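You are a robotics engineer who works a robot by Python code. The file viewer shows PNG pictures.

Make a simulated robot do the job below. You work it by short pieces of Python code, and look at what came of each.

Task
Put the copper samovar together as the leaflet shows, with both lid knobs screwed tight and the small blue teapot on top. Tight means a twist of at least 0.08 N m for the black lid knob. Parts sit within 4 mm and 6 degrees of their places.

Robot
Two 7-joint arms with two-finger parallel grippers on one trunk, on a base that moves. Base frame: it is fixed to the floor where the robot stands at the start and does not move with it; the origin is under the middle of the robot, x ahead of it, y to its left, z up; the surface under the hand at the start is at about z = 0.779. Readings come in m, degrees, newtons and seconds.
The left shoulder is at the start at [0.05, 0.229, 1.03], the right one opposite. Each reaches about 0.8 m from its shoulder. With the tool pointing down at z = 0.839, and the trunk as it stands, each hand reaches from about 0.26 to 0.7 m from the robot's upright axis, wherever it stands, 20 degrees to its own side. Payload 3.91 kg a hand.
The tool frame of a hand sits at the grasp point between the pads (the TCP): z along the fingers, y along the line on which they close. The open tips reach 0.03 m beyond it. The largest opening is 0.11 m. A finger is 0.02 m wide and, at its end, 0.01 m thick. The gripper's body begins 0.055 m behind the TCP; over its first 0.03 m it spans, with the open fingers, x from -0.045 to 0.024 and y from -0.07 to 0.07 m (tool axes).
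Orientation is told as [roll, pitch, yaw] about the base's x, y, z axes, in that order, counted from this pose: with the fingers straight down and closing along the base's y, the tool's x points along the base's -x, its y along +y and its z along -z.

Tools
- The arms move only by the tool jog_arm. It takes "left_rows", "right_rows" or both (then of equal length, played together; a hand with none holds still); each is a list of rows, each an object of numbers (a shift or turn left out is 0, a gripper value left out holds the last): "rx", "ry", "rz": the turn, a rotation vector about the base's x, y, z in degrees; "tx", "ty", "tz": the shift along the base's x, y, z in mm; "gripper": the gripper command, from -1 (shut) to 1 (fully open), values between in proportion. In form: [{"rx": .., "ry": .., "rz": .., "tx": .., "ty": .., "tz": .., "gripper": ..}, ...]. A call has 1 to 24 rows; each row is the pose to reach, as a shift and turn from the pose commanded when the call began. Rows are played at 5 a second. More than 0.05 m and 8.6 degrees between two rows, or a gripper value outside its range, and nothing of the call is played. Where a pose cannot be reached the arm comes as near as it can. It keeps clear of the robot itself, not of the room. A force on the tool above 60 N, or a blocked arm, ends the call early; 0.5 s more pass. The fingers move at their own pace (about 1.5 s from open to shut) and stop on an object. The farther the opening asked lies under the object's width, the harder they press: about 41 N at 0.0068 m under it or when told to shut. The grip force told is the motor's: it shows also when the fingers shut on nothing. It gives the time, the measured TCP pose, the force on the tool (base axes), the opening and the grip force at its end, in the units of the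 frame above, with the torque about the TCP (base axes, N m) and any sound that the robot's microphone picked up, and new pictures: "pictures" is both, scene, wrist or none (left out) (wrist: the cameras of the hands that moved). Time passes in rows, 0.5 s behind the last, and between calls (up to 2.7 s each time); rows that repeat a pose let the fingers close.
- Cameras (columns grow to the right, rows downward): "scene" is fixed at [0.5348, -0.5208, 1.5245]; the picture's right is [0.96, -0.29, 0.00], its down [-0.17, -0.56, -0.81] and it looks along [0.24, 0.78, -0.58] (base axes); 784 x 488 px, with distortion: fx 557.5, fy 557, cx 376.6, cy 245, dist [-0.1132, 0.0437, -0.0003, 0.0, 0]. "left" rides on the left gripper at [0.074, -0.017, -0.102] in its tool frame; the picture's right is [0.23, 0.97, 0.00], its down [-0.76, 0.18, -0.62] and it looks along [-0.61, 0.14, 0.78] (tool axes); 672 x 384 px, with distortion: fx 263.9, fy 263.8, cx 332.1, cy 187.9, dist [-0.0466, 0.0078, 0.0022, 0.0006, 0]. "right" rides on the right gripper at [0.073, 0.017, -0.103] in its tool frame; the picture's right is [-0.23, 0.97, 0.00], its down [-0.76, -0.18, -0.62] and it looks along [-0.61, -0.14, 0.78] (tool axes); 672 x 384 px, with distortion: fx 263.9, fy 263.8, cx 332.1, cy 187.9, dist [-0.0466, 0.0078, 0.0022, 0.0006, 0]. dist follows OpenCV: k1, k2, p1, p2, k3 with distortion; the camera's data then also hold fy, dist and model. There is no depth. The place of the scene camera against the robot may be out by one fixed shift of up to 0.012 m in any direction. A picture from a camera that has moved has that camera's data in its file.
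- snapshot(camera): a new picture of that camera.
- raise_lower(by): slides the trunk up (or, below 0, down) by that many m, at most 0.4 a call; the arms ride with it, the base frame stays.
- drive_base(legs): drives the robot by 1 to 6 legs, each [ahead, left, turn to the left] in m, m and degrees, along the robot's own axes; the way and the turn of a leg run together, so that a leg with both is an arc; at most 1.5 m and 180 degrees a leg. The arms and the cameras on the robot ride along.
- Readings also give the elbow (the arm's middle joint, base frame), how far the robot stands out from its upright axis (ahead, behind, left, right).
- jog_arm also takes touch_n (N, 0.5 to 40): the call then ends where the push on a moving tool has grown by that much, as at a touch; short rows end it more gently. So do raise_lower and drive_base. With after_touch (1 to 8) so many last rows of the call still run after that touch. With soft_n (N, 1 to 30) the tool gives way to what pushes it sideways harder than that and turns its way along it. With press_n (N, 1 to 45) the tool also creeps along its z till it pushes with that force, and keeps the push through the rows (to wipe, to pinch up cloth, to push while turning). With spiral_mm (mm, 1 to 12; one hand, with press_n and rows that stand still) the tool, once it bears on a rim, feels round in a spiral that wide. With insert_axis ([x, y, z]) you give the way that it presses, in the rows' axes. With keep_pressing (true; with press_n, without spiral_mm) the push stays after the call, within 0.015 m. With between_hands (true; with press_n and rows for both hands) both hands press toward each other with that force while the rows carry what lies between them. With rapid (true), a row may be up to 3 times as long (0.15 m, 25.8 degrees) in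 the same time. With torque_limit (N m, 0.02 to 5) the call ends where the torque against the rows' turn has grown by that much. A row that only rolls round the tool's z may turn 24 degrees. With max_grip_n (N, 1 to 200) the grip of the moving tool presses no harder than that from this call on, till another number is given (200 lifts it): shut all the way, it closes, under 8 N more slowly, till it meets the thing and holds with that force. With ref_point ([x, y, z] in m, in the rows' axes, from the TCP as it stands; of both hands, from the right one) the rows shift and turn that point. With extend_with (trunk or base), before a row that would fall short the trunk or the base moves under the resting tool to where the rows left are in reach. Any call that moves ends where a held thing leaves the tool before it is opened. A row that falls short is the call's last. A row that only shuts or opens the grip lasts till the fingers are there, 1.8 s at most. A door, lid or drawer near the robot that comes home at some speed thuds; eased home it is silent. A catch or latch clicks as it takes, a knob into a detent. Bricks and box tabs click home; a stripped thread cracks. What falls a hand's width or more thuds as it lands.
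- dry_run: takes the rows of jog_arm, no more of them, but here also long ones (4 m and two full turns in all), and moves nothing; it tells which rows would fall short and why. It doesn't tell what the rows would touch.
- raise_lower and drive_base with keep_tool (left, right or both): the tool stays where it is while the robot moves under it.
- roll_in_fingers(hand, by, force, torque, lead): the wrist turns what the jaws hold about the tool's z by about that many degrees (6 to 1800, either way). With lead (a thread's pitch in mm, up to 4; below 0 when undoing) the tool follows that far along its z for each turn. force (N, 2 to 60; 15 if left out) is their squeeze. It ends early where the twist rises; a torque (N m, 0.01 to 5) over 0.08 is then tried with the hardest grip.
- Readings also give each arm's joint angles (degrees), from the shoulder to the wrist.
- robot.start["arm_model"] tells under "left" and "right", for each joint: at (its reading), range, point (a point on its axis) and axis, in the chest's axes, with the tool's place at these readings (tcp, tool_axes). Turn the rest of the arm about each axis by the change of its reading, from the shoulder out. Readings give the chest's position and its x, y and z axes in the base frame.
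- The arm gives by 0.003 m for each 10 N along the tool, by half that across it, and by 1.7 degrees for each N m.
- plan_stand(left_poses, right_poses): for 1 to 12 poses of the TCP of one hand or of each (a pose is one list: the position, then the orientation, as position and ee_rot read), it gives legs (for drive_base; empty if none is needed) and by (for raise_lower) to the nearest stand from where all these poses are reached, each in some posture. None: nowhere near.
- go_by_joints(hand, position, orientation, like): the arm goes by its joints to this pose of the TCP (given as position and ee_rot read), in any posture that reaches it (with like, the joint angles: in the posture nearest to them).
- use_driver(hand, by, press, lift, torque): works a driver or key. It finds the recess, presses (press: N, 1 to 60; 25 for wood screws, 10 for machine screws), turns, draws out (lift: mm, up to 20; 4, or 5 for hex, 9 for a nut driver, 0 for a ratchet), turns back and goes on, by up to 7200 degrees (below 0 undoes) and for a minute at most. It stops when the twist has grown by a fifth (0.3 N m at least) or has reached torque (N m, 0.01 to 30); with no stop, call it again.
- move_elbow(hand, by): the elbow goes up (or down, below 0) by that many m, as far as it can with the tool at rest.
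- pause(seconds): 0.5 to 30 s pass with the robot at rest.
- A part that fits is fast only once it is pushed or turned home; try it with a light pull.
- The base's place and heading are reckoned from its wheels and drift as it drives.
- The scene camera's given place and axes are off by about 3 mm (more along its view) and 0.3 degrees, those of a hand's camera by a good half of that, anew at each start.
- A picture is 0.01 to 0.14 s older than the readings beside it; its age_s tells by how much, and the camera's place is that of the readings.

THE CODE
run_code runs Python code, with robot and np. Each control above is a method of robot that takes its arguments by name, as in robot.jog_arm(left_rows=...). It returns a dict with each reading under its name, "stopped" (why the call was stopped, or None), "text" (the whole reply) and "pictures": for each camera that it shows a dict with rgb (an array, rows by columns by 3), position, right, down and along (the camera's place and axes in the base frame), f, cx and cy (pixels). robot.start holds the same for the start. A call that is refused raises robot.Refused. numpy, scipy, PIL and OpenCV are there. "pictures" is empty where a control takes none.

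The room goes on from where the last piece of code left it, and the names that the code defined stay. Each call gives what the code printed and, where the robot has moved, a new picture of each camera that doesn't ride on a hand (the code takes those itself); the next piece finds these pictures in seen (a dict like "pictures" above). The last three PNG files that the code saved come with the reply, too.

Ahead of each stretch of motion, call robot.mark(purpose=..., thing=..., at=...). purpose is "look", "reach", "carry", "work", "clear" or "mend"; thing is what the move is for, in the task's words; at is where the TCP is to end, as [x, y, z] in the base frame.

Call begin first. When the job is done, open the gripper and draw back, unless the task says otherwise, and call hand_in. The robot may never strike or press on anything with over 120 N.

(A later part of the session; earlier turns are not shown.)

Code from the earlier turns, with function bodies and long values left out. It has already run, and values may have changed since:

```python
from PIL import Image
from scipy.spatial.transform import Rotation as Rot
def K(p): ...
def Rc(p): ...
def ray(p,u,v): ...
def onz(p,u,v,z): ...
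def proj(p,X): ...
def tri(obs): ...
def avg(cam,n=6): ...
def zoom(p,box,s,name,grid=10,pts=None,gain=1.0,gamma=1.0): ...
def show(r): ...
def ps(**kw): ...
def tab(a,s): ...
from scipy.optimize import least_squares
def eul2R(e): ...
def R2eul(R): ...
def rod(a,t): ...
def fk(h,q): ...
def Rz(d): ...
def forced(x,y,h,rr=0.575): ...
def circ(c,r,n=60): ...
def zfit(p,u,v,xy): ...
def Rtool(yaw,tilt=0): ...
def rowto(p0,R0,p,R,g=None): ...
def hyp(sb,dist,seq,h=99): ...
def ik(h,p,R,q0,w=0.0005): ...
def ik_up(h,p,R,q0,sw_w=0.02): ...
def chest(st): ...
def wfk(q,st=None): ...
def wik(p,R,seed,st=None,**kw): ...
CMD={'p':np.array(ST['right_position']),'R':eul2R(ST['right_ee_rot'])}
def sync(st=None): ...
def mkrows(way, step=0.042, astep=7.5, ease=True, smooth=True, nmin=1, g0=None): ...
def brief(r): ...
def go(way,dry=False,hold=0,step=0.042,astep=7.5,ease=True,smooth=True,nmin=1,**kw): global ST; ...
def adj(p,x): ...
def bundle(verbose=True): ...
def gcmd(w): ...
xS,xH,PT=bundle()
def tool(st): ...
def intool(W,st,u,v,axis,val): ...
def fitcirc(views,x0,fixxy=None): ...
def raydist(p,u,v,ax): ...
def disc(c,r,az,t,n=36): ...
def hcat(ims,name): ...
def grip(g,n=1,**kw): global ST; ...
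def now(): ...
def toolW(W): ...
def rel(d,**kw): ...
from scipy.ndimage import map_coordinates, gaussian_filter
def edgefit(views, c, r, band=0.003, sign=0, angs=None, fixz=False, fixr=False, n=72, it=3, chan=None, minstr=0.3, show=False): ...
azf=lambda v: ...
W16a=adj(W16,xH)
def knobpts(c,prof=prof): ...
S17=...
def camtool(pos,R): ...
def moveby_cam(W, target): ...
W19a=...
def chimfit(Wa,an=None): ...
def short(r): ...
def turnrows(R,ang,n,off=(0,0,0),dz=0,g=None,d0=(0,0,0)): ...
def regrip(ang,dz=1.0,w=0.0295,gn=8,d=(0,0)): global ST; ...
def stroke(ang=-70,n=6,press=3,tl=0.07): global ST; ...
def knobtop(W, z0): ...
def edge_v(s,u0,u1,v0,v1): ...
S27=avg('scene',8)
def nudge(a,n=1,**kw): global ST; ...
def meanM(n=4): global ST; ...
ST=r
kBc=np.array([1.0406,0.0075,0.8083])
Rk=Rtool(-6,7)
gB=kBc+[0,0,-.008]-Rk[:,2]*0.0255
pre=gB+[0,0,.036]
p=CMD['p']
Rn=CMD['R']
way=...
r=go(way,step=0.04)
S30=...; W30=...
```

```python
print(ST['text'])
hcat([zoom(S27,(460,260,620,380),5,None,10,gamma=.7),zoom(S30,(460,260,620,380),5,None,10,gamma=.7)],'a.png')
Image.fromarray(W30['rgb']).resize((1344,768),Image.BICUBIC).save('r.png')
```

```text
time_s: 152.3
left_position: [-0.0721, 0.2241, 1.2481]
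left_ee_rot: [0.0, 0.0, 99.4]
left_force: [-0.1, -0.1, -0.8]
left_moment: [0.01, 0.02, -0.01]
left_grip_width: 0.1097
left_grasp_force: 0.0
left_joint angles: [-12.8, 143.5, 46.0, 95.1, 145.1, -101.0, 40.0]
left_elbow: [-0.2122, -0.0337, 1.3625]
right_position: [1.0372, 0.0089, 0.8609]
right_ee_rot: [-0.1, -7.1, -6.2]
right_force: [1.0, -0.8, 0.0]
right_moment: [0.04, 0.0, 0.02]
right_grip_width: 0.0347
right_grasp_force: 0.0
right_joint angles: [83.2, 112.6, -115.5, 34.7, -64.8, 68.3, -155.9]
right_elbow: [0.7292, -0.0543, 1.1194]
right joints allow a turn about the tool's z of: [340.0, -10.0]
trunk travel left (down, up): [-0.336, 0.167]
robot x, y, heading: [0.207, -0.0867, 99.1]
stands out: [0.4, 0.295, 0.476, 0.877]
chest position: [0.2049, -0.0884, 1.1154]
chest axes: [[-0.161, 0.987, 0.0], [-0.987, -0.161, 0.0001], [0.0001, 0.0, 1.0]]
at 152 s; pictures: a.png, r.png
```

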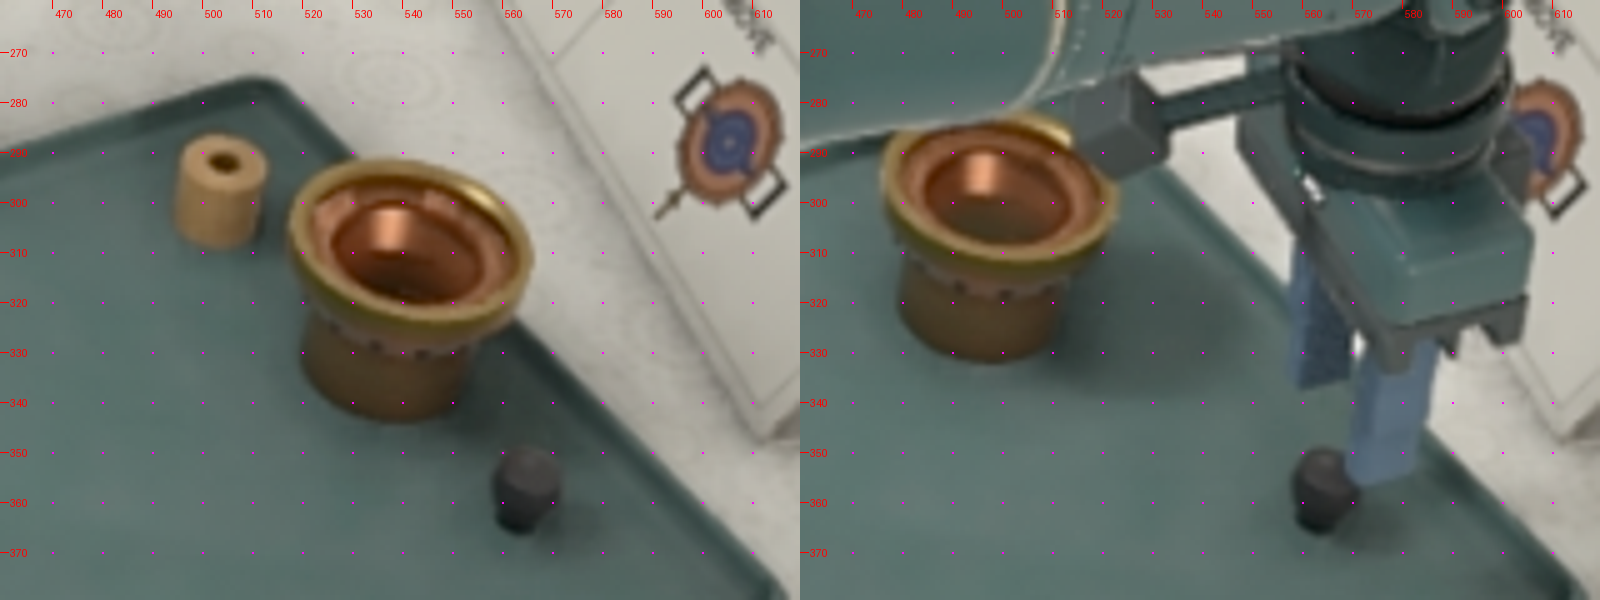

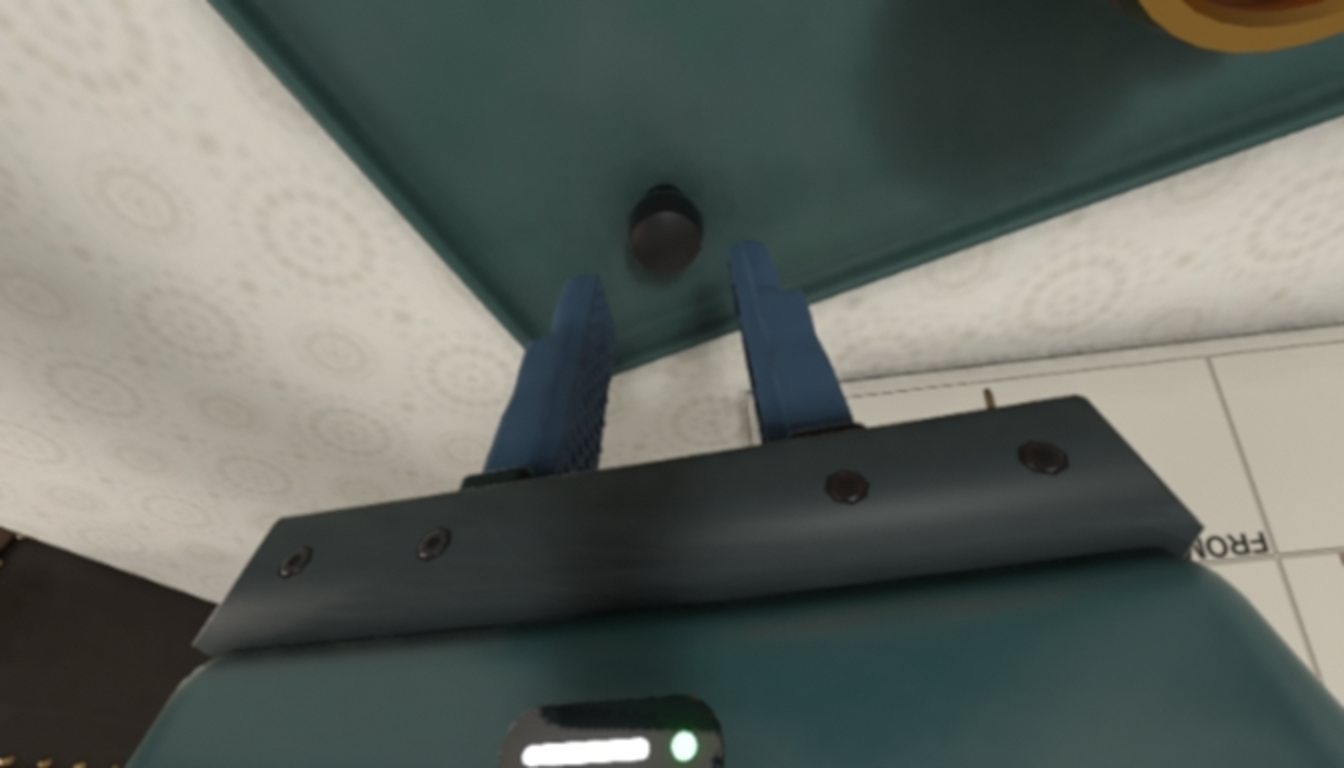

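```python
tg=np.array([1.0412,0.0080,0.8003])-Rk[:,2]*0.0258
d=moveby_cam(W30,tg); d[2]+=1.0; print(tg,d)
robot.mark(purpose='reach',thing='black lid knob',at=list(map(float,tg)))
r=rel([[d[0],d[1],-16],d],step=0.012,smooth=False)
if r:
    r=grip(-1,max_grip_n=18)
    W31=avg('right',4); ST31=ST; W31a=adj(W31,xH); p,R=toolW(W31); print(p)
    k=edgefit([(W31a,[-6+a for a in range(130,230,4)])],(p[0]+.002,p[1],.8083),.0105,band=.002,chan=(-1,-1,-1),fixz=True,fixr=True); print(k,R.T@(k[0][:3]-p))
    zoom(W31a,(280,90,390,200),9,'a.png',10,gamma=.6,pts=proj(W31a,np.r_[circ(k[0][:3],.0105,30),circ(k[0][:3]-[0,0,.025],.0074,30)]))
```

```text
[1.0381 0.0083 0.8259] [  1.2001  -1.0592 -36.0324]
t 153.6 stopped: None
 pos [1.0391, 0.006, 0.8243] rot [-0.3, -7.3, -6.2] F [-0.1, -0.2, 0.0] M [0.0, 0.02, -0.02] w 0.0347 gf 0.0
 q [95.7, 110.1, -129.6, 28.8, -63.0, 65.9, -158.8] elbow [0.7324, -0.0433, 1.0921] chest [0.205, -0.0884, 1.1154]
  > right joints allow a turn about the tool's z of: [340.0, -10.0]
t 154.8 stopped: None
 pos [1.0389, 0.0063, 0.8244] rot [-0.3, -7.3, -6.2] F [0.1, -0.4, -1.0] M [-0.01, 0.01, 0.01] w 0.0244 gf 16.0
 q [95.5, 110.1, -129.5, 28.9, -63.0, 65.8, -158.7] elbow [0.7324, -0.0433, 1.0921] chest [0.2049, -0.0884, 1.1154]
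  > right_mean force: [-0.03, 0.11, -0.07]
  > right joints allow a turn about the tool's z of: [340.0, -10.0]
[1.0382 0.0072 0.8261]
(array([1.0411, 0.0062, 0.8083, 0.0105]), 0.06, [25]) [-0.0007 -0.0007  0.018 ]
at 155 s; pictures: scene, a.png
```

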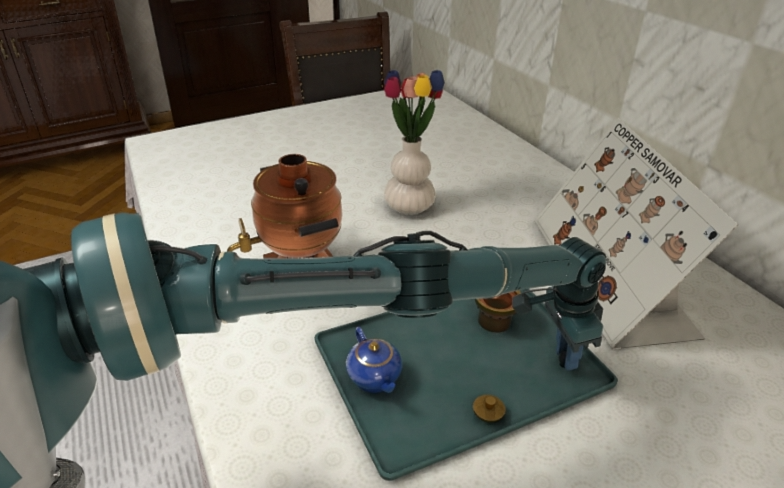

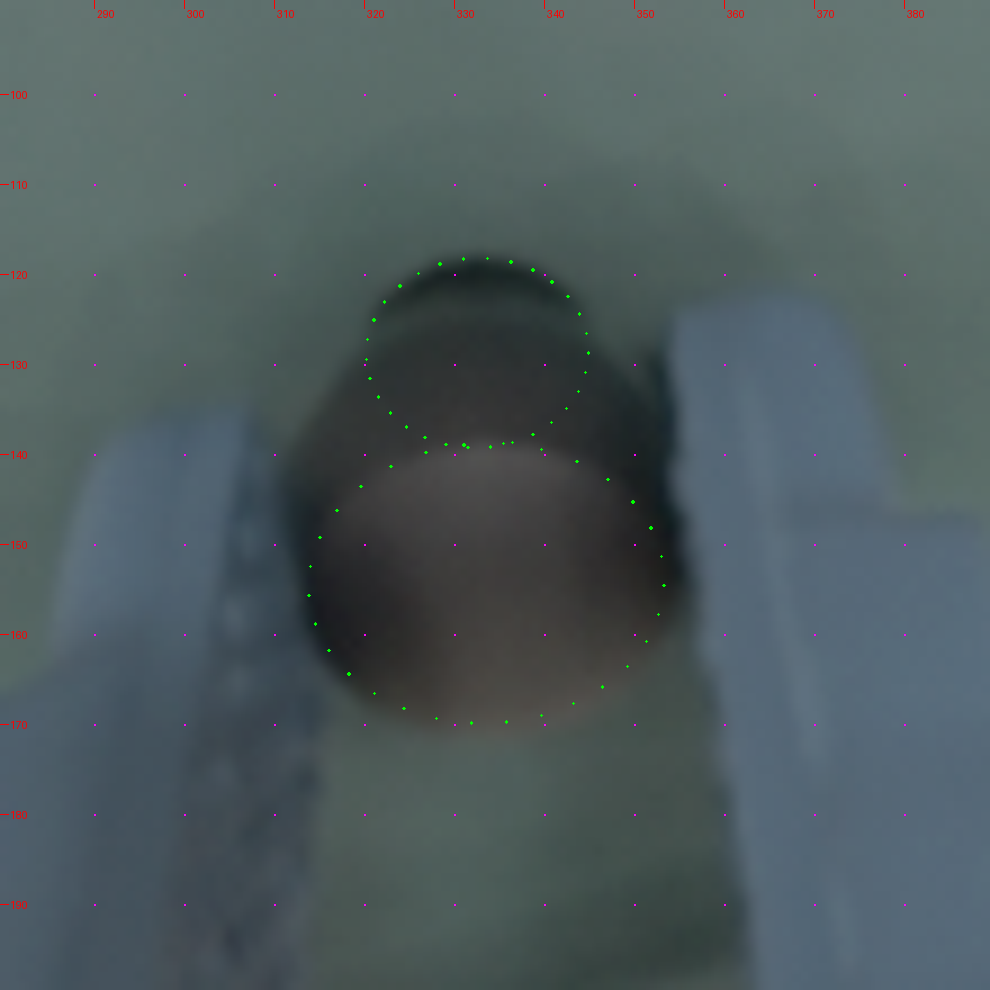

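```python
p,R=toolW(W31); kT=R.T@(k[0][:3]-[0,0,.025]-p); print(kT)
Rb=Rtool(-47,7.2); studF=np.array([.6525,.4612,1.007])
hov=studF+[0,0,.013]-Rb@kT
p=CMD['p']
way=[(p+[-.003,0,.04],Rk),([.96,.04,.96],Rtool(-12,7.2)),([.76,.32,1.11],Rtool(-36,7.2)),(hov+[.012,0,.045],Rb),(hov+[0,0,.02],Rb),(hov,Rb)]
robot.mark(purpose='carry',thing='black lid knob',at=list(map(float,hov)))
r=go(way,step=0.04,hold=1)
if r:
    W32=avg('right',6); ST32=ST; W32a=adj(W32,xH); print(toolW(W32)[0],hov)
    zoom(W32a,(280,70,390,190),9,'a.png',10,gamma=.8,pts=proj(W32a,np.r_[circ(studF,.0022,12),circ(studF-[0,0,.0085],.0022,12)]))
    Image.fromarray(W32['rgb']).resize((1344,768),Image.BICUBIC).save('r.png')
```

```text
[ 0.0025 -0.0006  0.0428]
t 159.4 stopped: None
 pos [0.6519, 0.4664, 1.0621] rot [-0.2, -7.1, -47.2] F [-0.4, -0.3, -1.1] M [0.0, -0.02, 0.01] w 0.0242 gf 16.5
 q [-38.3, 135.1, 13.9, 61.2, -48.9, 87.1, -44.2] elbow [0.6104, 0.1843, 1.278] chest [0.2051, -0.0884, 1.1153]
  > right joints allow a turn about the tool's z of: [220.0, -130.0]
[0.6524 0.4657 1.0618] [0.6509 0.4637 1.0628]
at 159 s; pictures: scene, a.png, r.png
```

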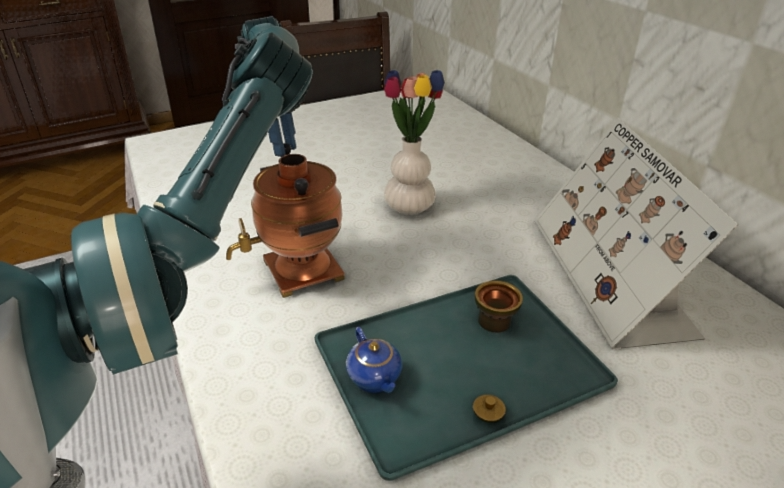

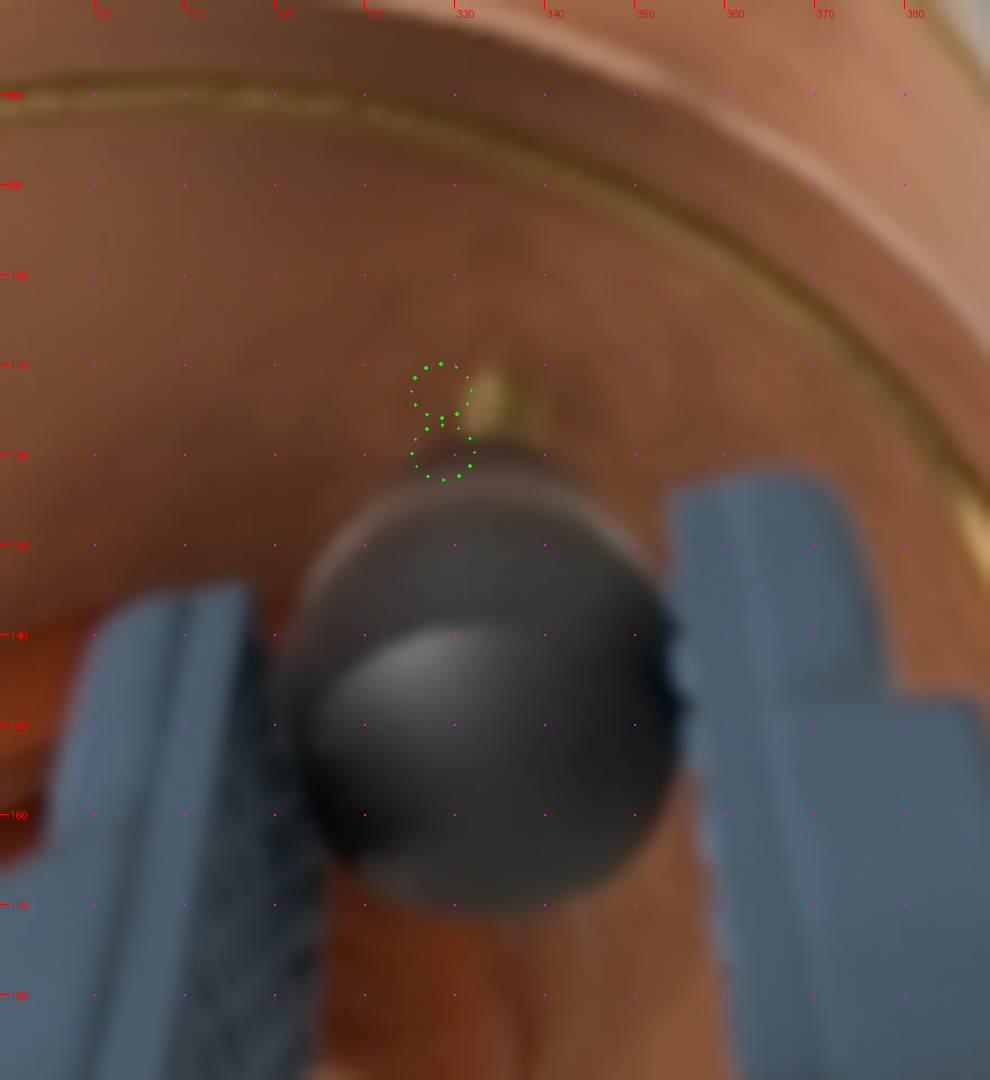

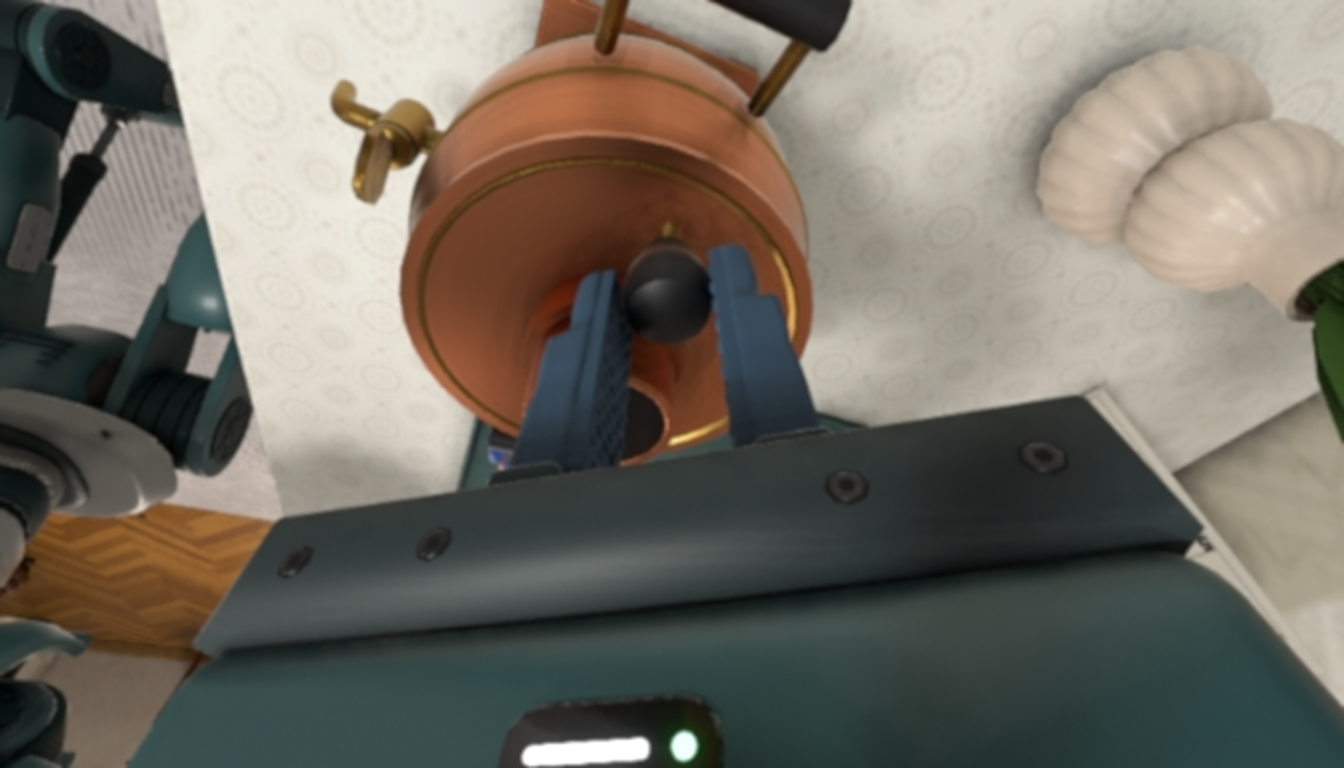

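```python
def ringfit(Wa,an,c=(.657,.408,.998),r=.0725,**kw):
    # brass line on the lid: ridge in (green-red) colour
    x=np.array([*c,r],float); img=gaussian_filter(Wa['rgb'].astype(float),(.6,.6,0)); col=img[...,1]/(img[...,0]+1)
    for it in range(3):
        pts=[]
        for a in np.radians(an):
            rs=np.linspace(-.004,.004,41); uv=proj(Wa,np.c_[x[0]+(x[3]+rs)*np.cos(a),x[1]+(x[3]+rs)*np.sin(a),np.full(41,x[2])])
            if uv.min()<1 or uv[:,1].max()>382: continue
            v=map_coordinates(col,[uv[:,1],uv[:,0]],order=1); w=np.clip(v-(v.max()+np.median(v))/2,0,None)
            if v.max()-np.median(v)>.05 and 3<np.argmax(v)<37: pts.append((uv*w[:,None]).sum(0)/w.sum())
        D=np.array([ray(Wa,*q) for q in pts])
        def f(y):
            z=c[2] if kw.get('fixz') else y[2]; rr=r if kw.get('fixr') else y[3]
            X=Wa['position']+D*((z-Wa['position'][2])/D[:,2])[:,None]
            return np.r_[(np.hypot(X[:,0]-y[0],X[:,1]-y[1])-rr)*1e3,(y[2]-z)*1e3,(y[3]-rr)*1e3]
        s=least_squares(f,x,x_scale=.001,loss='soft_l1',f_scale=.2); x=s.x
    return x,round(float(np.median(abs(s.fun))),2),len(pts)
for Wa,an in ((W16a,[34+a for a in list(range(-35,20,3))+list(range(85,135,3))+list(range(235,290,3))]),(W19a,list(range(-170,-95,3))+list(range(-45,50,3)))):
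    c=chimfit(Wa)[0]; q=ringfit(Wa,an,c=(.656,.408,c[2]-.0425),fixz=True); print(q,q[0][:3]-c[:3])
rr=q[0][3]
g=ringfit(W32a,list(range(40,235,3)),r=rr,fixr=True); print(g)
s=onz(W32a,335,113.3,g[0][2]); p,R=toolW(W32); u=p+R@kT; print('stud',s,'rel lid',s-g[0][:3],azf(s-g[0][:3]),np.linalg.norm((s-g[0][:3])[:2]),'knob',u,(s-u)*1000)
```

```text
(array([0.6562, 0.4084, 0.9968, 0.0719]), 0.03, 24) [-0.0017  0.0006 -0.0425]
(array([0.6568, 0.4097, 0.9997, 0.0722]), 0.04, 33) [-0.0022  0.0011 -0.0425]
(array([0.6602, 0.4074, 0.9971, 0.0722]), 0.07, 38)
stud [0.6568 0.4624 0.9971] rel lid [-0.0035  0.0549  0.    ] 93.6078697504998 0.0550243901847531 knob [0.6539 0.463  1.019 ] [  2.8568  -0.6604 -21.8953]
at 159 s; pictures: none, as the robot has not moved
```

```python
robot.mark(purpose='carry',thing='black lid knob',at=[.6548,.465,1.054])
r=rel([[2.9,-1.0,-8]],step=.003,ease=False,hold=1)
W33=avg('right',6); W33a=adj(W33,xH); g=ringfit(W33a,list(range(40,235,3)),r=rr,fixr=True)[0]; p,R=toolW(W33); u=p+R@kT
print(g,'knob rel lid',(u-g[:3])*1000,'want',(-3.45,54.4))
zoom(W33a,(305,95,365,150),16,'a.png',5,gamma=.8,pts=proj(W33a,circ([u[0],u[1],g[2]],.0022,12)))
```

```text
t 160.4 stopped: None
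 pos [0.6558, 0.463, 1.0535] rot [-0.3, -7.2, -47.1] F [-0.1, 0.1, -0.2] M [-0.01, -0.03, 0.0] w 0.0242 gf 16.2
 q [-38.2, 134.3, 13.4, 62.1, -49.3, 86.1, -44.2] elbow [0.615, 0.1821, 1.2755] chest [0.2049, -0.0883, 1.1153]
  > right joints allow a turn about the tool's z of: [220.0, -130.0]
[0.6598 0.4077 0.9961 0.0722] knob rel lid [-2.7579 53.855  16.0249] want (-3.45, 54.4)
at 160 s; pictures: scene, a.png
```

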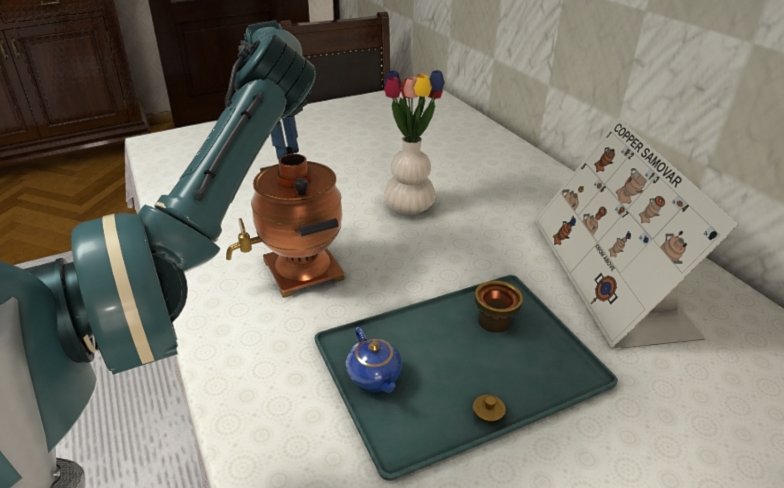

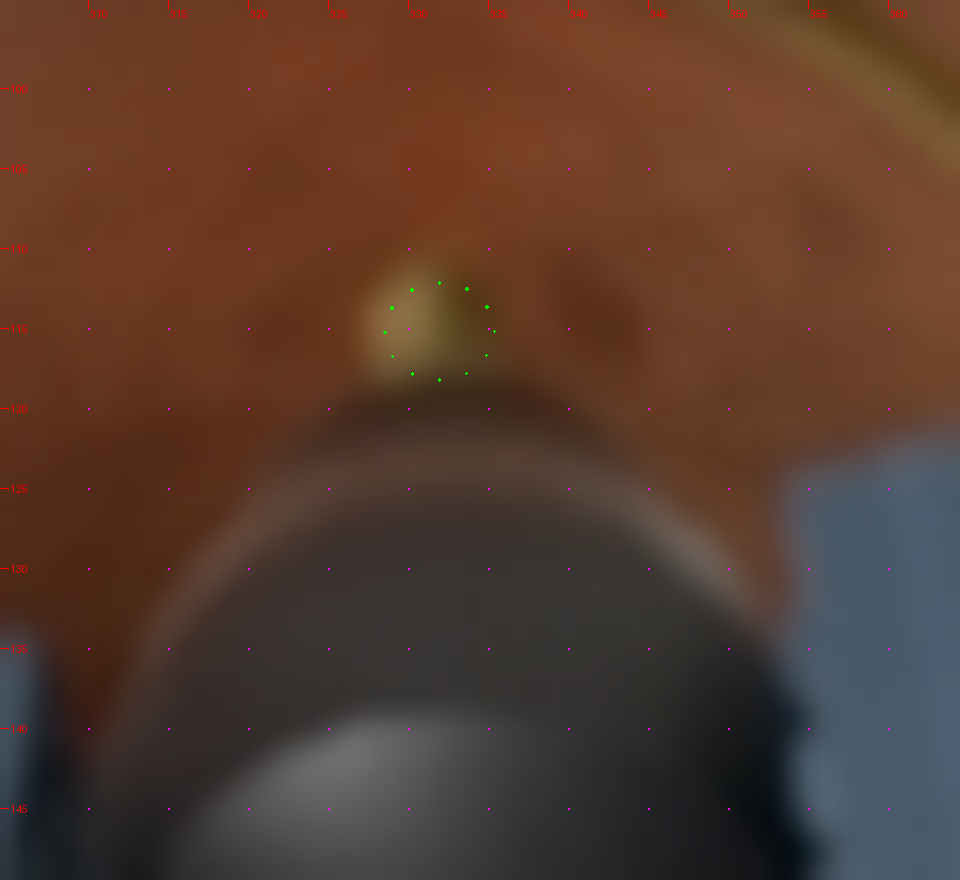

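```python
robot.mark(purpose='carry',thing='black lid knob',at=[.655,.4631,1.043])
r=rel([[-.8,.1,-3],[-.8,.1,-15]],step=0.002,ease=False,smooth=False,touch_n=3)
W34=avg('right',6); W34a=adj(W34,xH); g=ringfit(W34a,list(range(40,235,3)),r=rr,fixr=True)[0]; p,R=toolW(W34); u=p+R@kT
print(g,'knob rel lid',(u-g[:3])*1000)
hcat([zoom(W,(295,100,375,180),8,None,10,gamma=.7) for W in (W33,W34)],'a.png')
```

```text
t 162.2 stopped: stopped in row 6 (right hand): the force on the tool changed by as much as was asked; the commanded pose now lies on the row's line, as far along as the tool got
 pos [0.6532, 0.4615, 1.0478] rot [-0.3, -7.2, -47.1] F [-0.4, -0.4, 1.1] M [-0.02, 0.02, -0.01] w 0.0242 gf 16.6
 q [-38.3, 134.0, 13.2, 63.1, -49.5, 85.2, -43.7] elbow [0.6174, 0.184, 1.2745] chest [0.2049, -0.0884, 1.1152]
  > right joints allow a turn about the tool's z of: [220.0, -130.0]
  > stopped in row 6 (right hand): the force on the tool changed by as much as was asked; the commanded pose now lies on the row's line, as far along as the tool got
[0.6605 0.4085 0.9946 0.0722] knob rel lid [-3.7326 52.9147  9.3231]
at 162 s; pictures: scene, a.png
```

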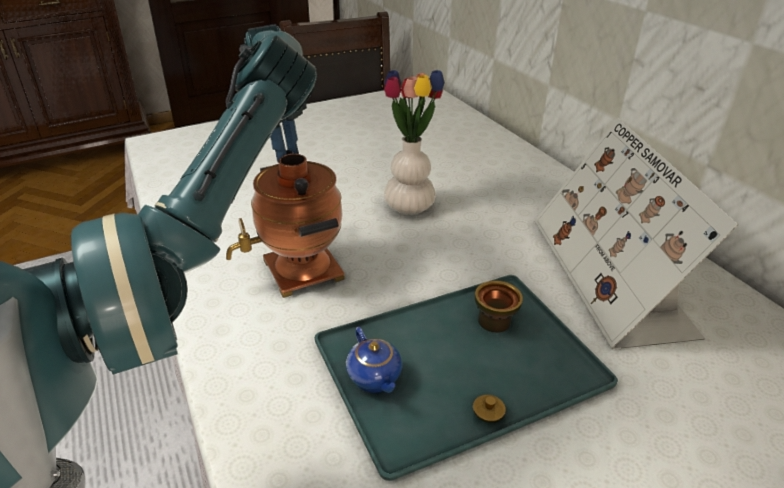

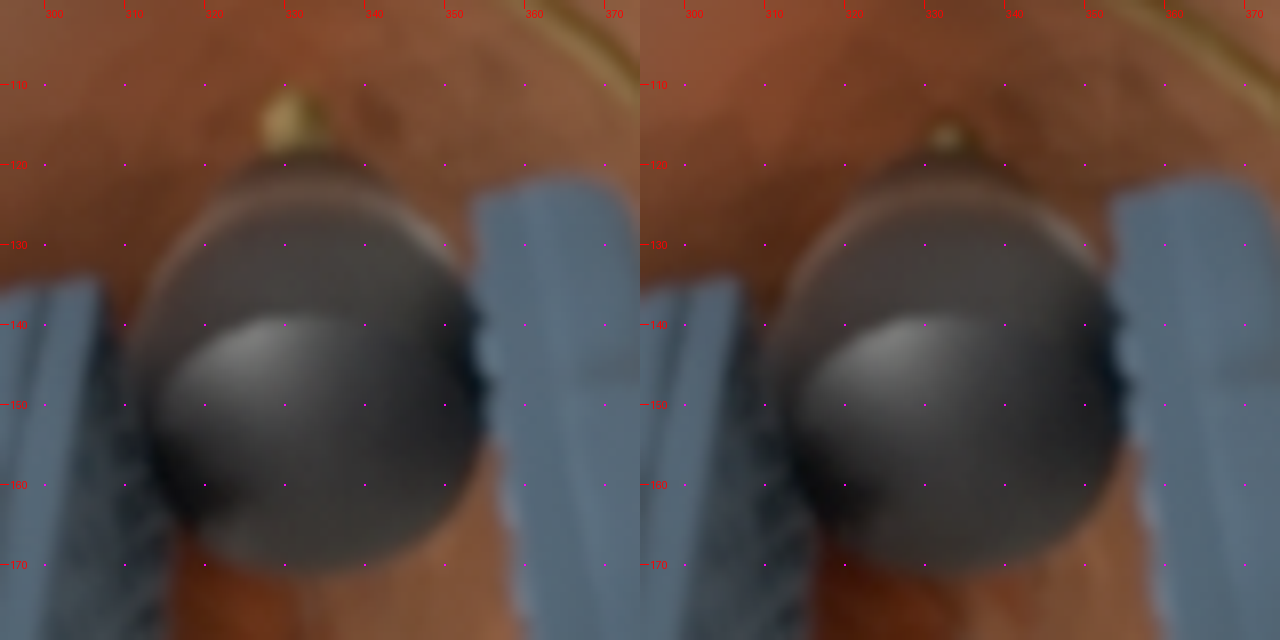

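```python
robot.mark(purpose='work',thing='black lid knob',at=[.655,.463,1.042])
R=eul2R(ST['right_ee_rot'])
d0=dict(tx=0.,ty=1.3)
rows=[dict(ty=.7),dict(ty=1.3),dict(ty=1.3)]
for row in turnrows(R,-68,9,kT):
    row['ty']+=1.3; rows.append(row)
r=robot.jog_arm(right_rows=rows,press_n=4,insert_axis=[0,0,-1],torque_limit=0.1); ST=r; short(r); sync()
W35=avg('right',6); W35a=adj(W35,xH); gq=ringfit(W35a,list(range(-30,165,3)),r=rr,fixr=True); g=gq[0]; p,R=toolW(W35); u=p+R@kT
print(gq,'knob rel lid',(u-g[:3])*1000)
hcat([zoom(W,(295,100,375,180),8,None,10,gamma=.7) for W in (W34,W35)],'a.png')
```

```text
164.9 [0.6576, 0.4639, 1.0417] [-0.4, -7.2, -115.3] F [-0.4, 0.4, 3.9] M [-0.03, -0.03, 0.01] w 0.0242 15.9 []
(array([0.6596, 0.4069, 0.9975, 0.0722]), 0.1, 41) knob rel lid [-3.0793 54.7371  2.6274]
at 165 s; pictures: scene, a.png
```

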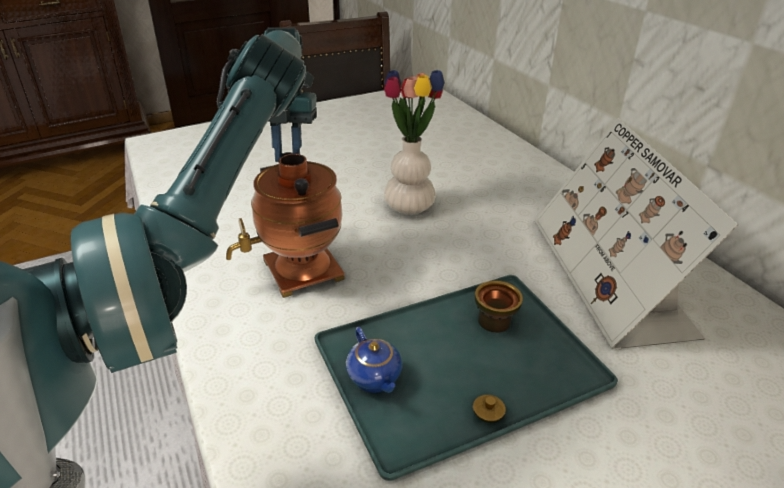

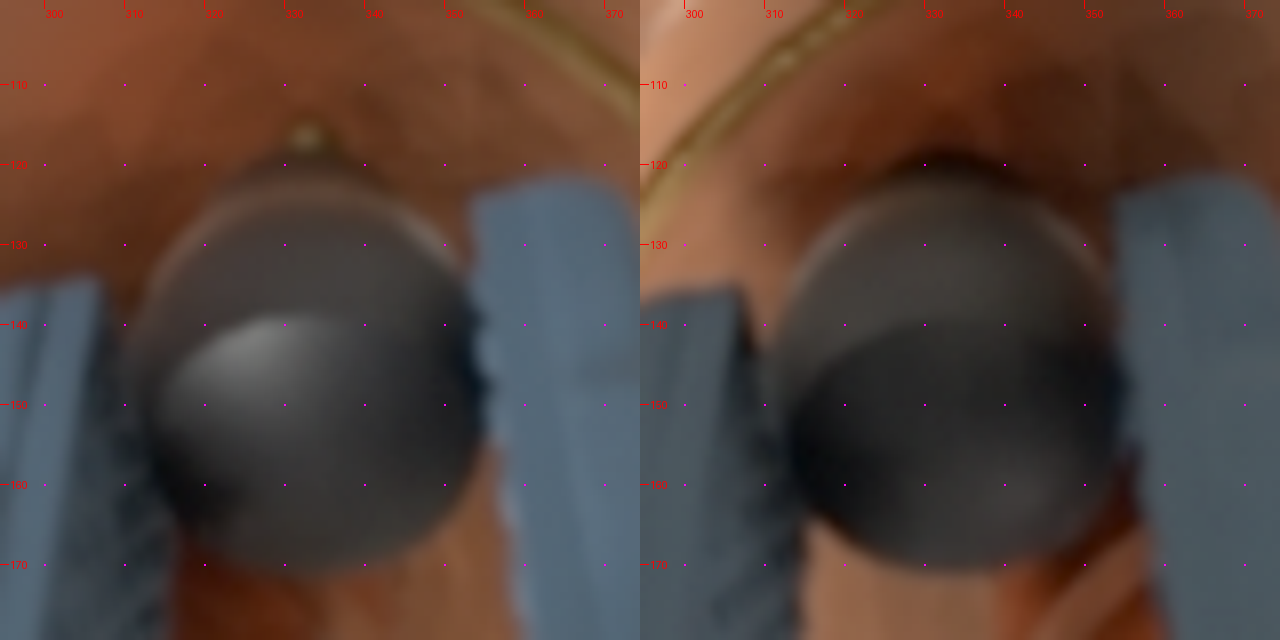

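```python
R=eul2R(ST['right_ee_rot']); yaw=ST['right_ee_rot'][2]
o=(R@kT)*1000; base=dict(tx=float(o[0]),ty=float(o[1]),tz=3.0,gripper=gcmd(.0295))
rows=[dict(tz=3.0,gripper=gcmd(.0295))]
for y in np.linspace(yaw,-50,4):
    rv=Rot.from_matrix(Rtool(y,0)@R.T).as_rotvec(degrees=True); rows.append(dict(base,rx=float(rv[0]),ry=float(rv[1]),rz=float(rv[2])))
rows.append(dict(rows[-1],gripper=-1.))
r=robot.jog_arm(right_rows=rows,max_grip_n=12); ST=r; short(r)
def state(an,label=''):
    W=avg('right',3); Wa=adj(W,xH); p,R=toolW(W); yaw=R2eul(R)[2]
    g=ringfit(Wa,an,r=rr,fixr=True)[0]
    k=edgefit([(Wa,[yaw+a for a in range(135,226,4)])],(p[0],p[1],g[2]+.027),.0105,band=.003,chan=(-1,-1,-1),fixz=True,fixr=True,minstr=.5)[0]
    print(label,'tcp',p,'lid',g[:3],'tcp-lid',np.round((p-g[:3])*1000,1),'az',round(azf(p-g[:3]),1)); return W
W36=state(list(range(40,235,3)))
zoom(W36,(285,100,385,190),9,'a.png',10,gamma=.7)
```

```text
166.9 [0.6547, 0.4619, 1.0442] [0.3, -0.1, -49.9] F [-1.0, -0.2, 0.4] M [-0.02, -0.02, -0.02] w 0.0248 10.0 []
 tcp [0.655  0.4622 1.0443] lid [0.6586 0.406  0.9959] tcp-lid [-3.6 56.2 48.4] az 93.7
at 167 s; pictures: scene, a.png
```

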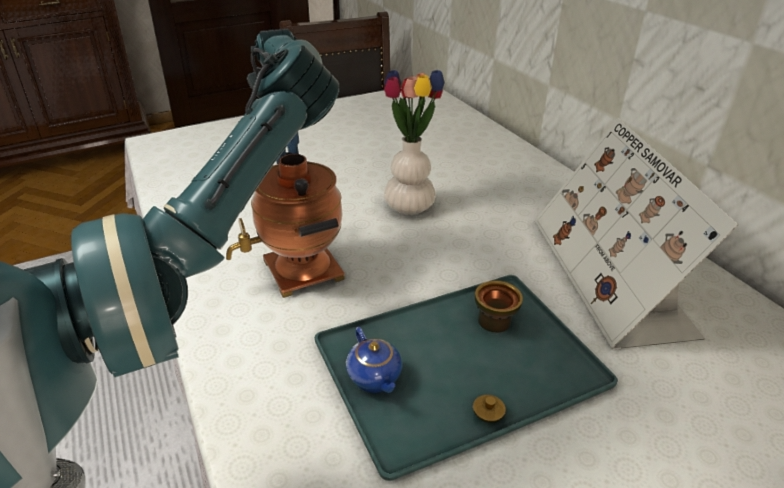

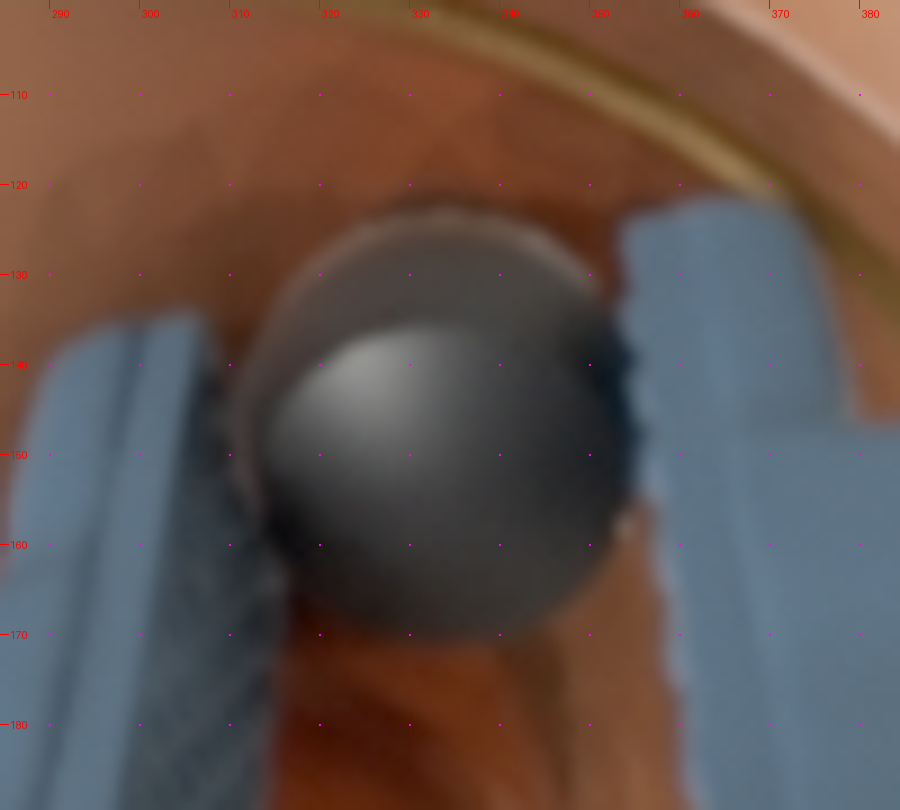

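```python
rows=turnrows(eul2R(ST['right_ee_rot']),-67,7,d0=(-6,-.8,0))
r=robot.jog_arm(right_rows=rows,press_n=2.5,torque_limit=0.1); ST=r; short(r)
W37=state(list(range(-30,165,3))); S37=avg('scene',8)
hcat([zoom(S30,(240,135,350,240),7,None,10),zoom(S37,(240,135,350,240),7,None,10)],'b.png')
```

```text
168.8 [0.6489, 0.46, 1.0435] [0.3, -0.2, -117.0] F [2.4, 0.7, 2.4] M [0.05, -0.04, 0.03] w 0.0248 10.4 []
 tcp [0.6532 0.4602 1.0449] lid [0.6583 0.4046 0.9972] tcp-lid [-5.1 55.6 47.7] az 95.3
at 169 s; pictures: scene, b.png
```

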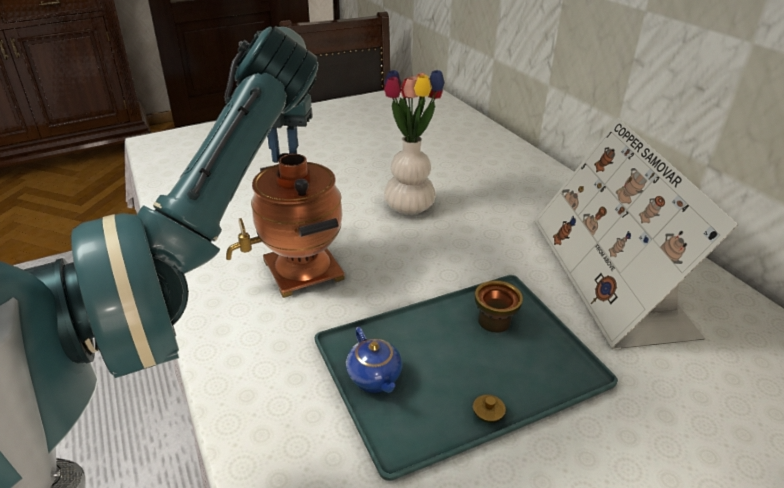

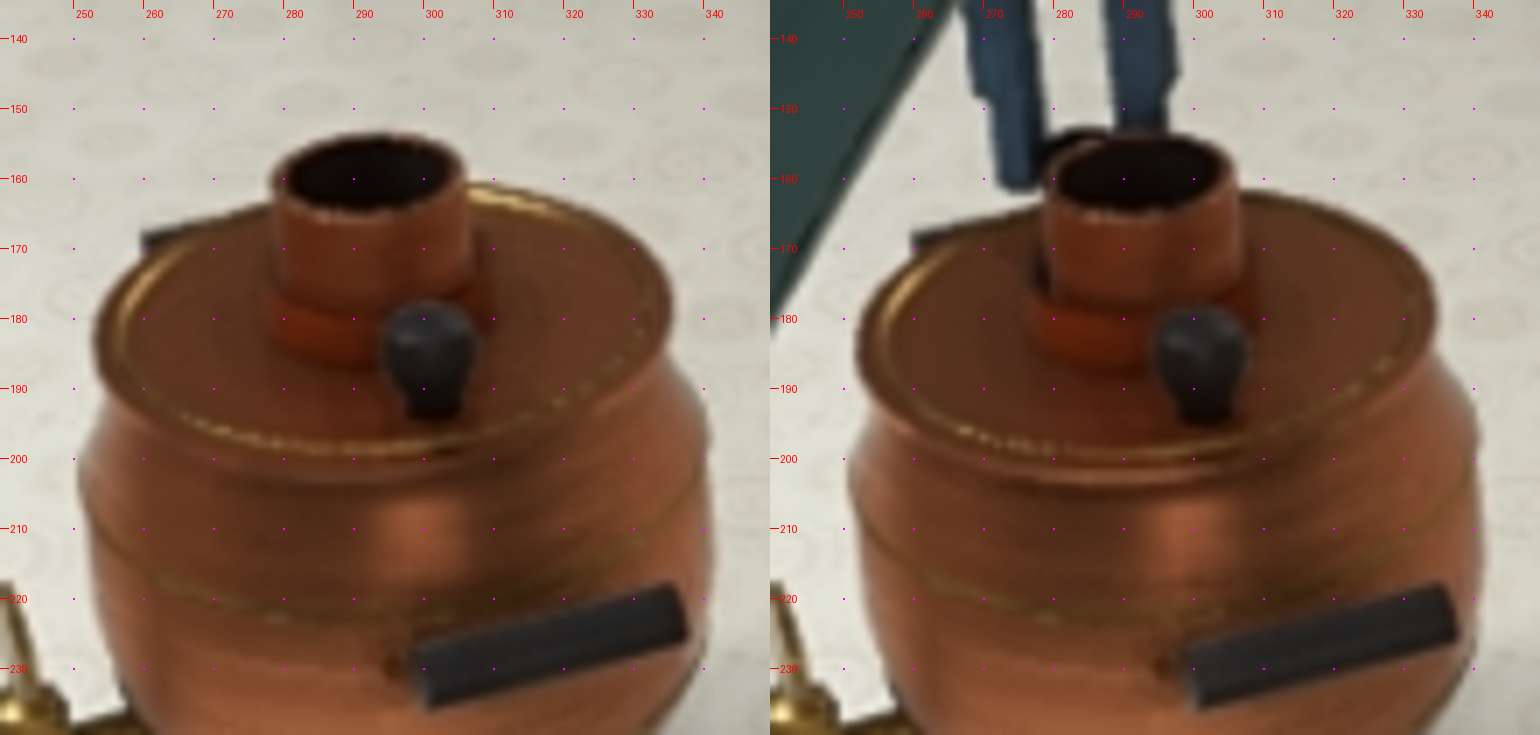

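```python
r=regrip(-47-ST['right_ee_rot'][2],dz=1.0,gn=12)
rows=turnrows(eul2R(ST['right_ee_rot']),-70,6,d0=(-2,-.2,0))
r=robot.jog_arm(right_rows=rows,press_n=2.5,torque_limit=0.08); ST=r; short(r)
total=68+67+70
first=True
for i in range(9):
    r=regrip(-46-ST['right_ee_rot'][2],dz=(1.5 if first else 0),gn=12); first=False
    r=stroke(ang=-71,n=5,press=0,tl=0.07); total+=71
    if r['stopped'] or abs(r['right_moment'][2])>0.075 or np.hypot(*r['right_force'][:2])>6: break
print(total)
W38=state(list(range(-30,165,3))); S38=avg('scene',8)
hcat([zoom(S17,(240,135,350,240),7,None,10),zoom(S38,(240,135,350,240),7,None,10)],'b.png')
hcat([zoom(W,(295,100,375,180),8,None,10,gamma=.7) for W in (W37,W38)],'a.png')
```

```text
170.9 [0.6485, 0.4597, 1.0444] [0.3, -0.3, -46.7] F [1.0, -0.1, 0.1] M [-0.09, 0.04, 0.02] w 0.0245 9.9 []
172.8 [0.6471, 0.4609, 1.0438] [0.4, -0.2, -116.9] F [1.9, 0.7, 2.3] M [0.07, 0.05, 0.0] w 0.0245 10.2 []
175.1 [0.6472, 0.4613, 1.0439] [0.4, -0.4, -45.9] F [-0.5, -0.5, 0.0] M [0.01, -0.02, 0.0] w 0.0246 10.7 []
176.5 [0.6473, 0.4609, 1.0438] [0.3, 0.2, -117.1] F [0.0, 2.9, 0.2] M [0.0, -0.03, 0.0] w 0.0246 10.7 []
178.9 [0.6473, 0.4607, 1.0442] [0.2, 0.0, -45.7] F [0.5, 0.7, 0.0] M [-0.01, -0.01, -0.01] w 0.0249 10.2 []
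180.3 [0.6474, 0.4608, 1.044] [0.2, 0.0, -117.2] F [0.1, 1.0, 0.3] M [-0.01, -0.02, 0.02] w 0.0249 10.1 []
182.7 [0.6471, 0.4596, 1.044] [0.2, -0.1, -45.7] F [0.5, 0.1, -0.1] M [0.01, -0.02, 0.0] w 0.0241 9.6 []
184.1 [0.647, 0.4597, 1.0439] [0.2, 0.0, -116.8] F [0.4, 1.3, 2.5] M [-0.03, -0.02, -0.01] w 0.0241 9.7 []
186.5 [0.6466, 0.459, 1.0425] [0.3, 0.0, -45.8] F [0.1, 0.8, 0.3] M [0.02, 0.02, 0.02] w 0.0246 10.8 []
188.0 [0.6465, 0.4595, 1.0424] [0.1, -0.1, -116.9] F [0.2, -0.6, 1.0] M [-0.02, -0.03, -0.02] w 0.0246 11.0 []
190.5 [0.6464, 0.4602, 1.043] [0.2, 0.0, -45.9] F [0.1, 1.1, 0.3] M [-0.01, 0.04, 0.01] w 0.0244 10.2 []
192.0 [0.6467, 0.4603, 1.0438] [0.2, -0.1, -117.1] F [-0.3, 0.9, -0.9] M [-0.03, 0.04, 0.02] w 0.0244 10.1 []
194.3 [0.6473, 0.4592, 1.0435] [0.3, 0.0, -45.8] F [-0.9, 0.0, -0.1] M [0.03, 0.02, -0.04] w 0.0241 10.3 []
195.9 [0.6473, 0.4613, 1.0437] [0.2, -0.1, -116.7] F [-0.9, -0.1, -0.1] M [0.01, 0.01, -0.02] w 0.0241 10.6 []
197.9 [0.6473, 0.4613, 1.0441] [0.4, -0.2, -45.9] F [-0.3, 0.2, 0.3] M [-0.01, 0.01, 0.02] w 0.0248 10.3 []
199.3 [0.6456, 0.4602, 1.0422] [0.3, -0.1, -117.2] F [-0.7, 1.4, -0.2] M [-0.06, -0.03, 0.02] w 0.0248 10.8 []
201.8 [0.6458, 0.46, 1.0423] [0.5, -0.3, -45.9] F [0.9, -0.4, 0.5] M [0.03, 0.03, 0.02] w 0.0245 10.6 []
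203.7 [0.6469, 0.4614, 1.0448] [0.4, -0.1, -117.0] F [-0.1, -0.5, 0.1] M [0.01, 0.01, 0.0] w 0.0245 9.6 []
206.6 [0.6463, 0.4611, 1.0436] [0.6, -0.1, -45.8] F [-0.7, -0.4, 1.1] M [-0.06, 0.0, -0.01] w 0.0244 10.2 []
208.0 [0.6461, 0.4606, 1.0434] [0.1, 0.1, -117.1] F [-1.5, 3.6, 2.5] M [0.07, 0.01, 0.04] w 0.0244 9.7 []
844
 tcp [0.6502 0.4596 1.0448] lid [0.6582 0.4051 0.9981] tcp-lid [-8.1 54.6 46.7] az 98.4
at 208 s; pictures: scene, b.png, a.png
```

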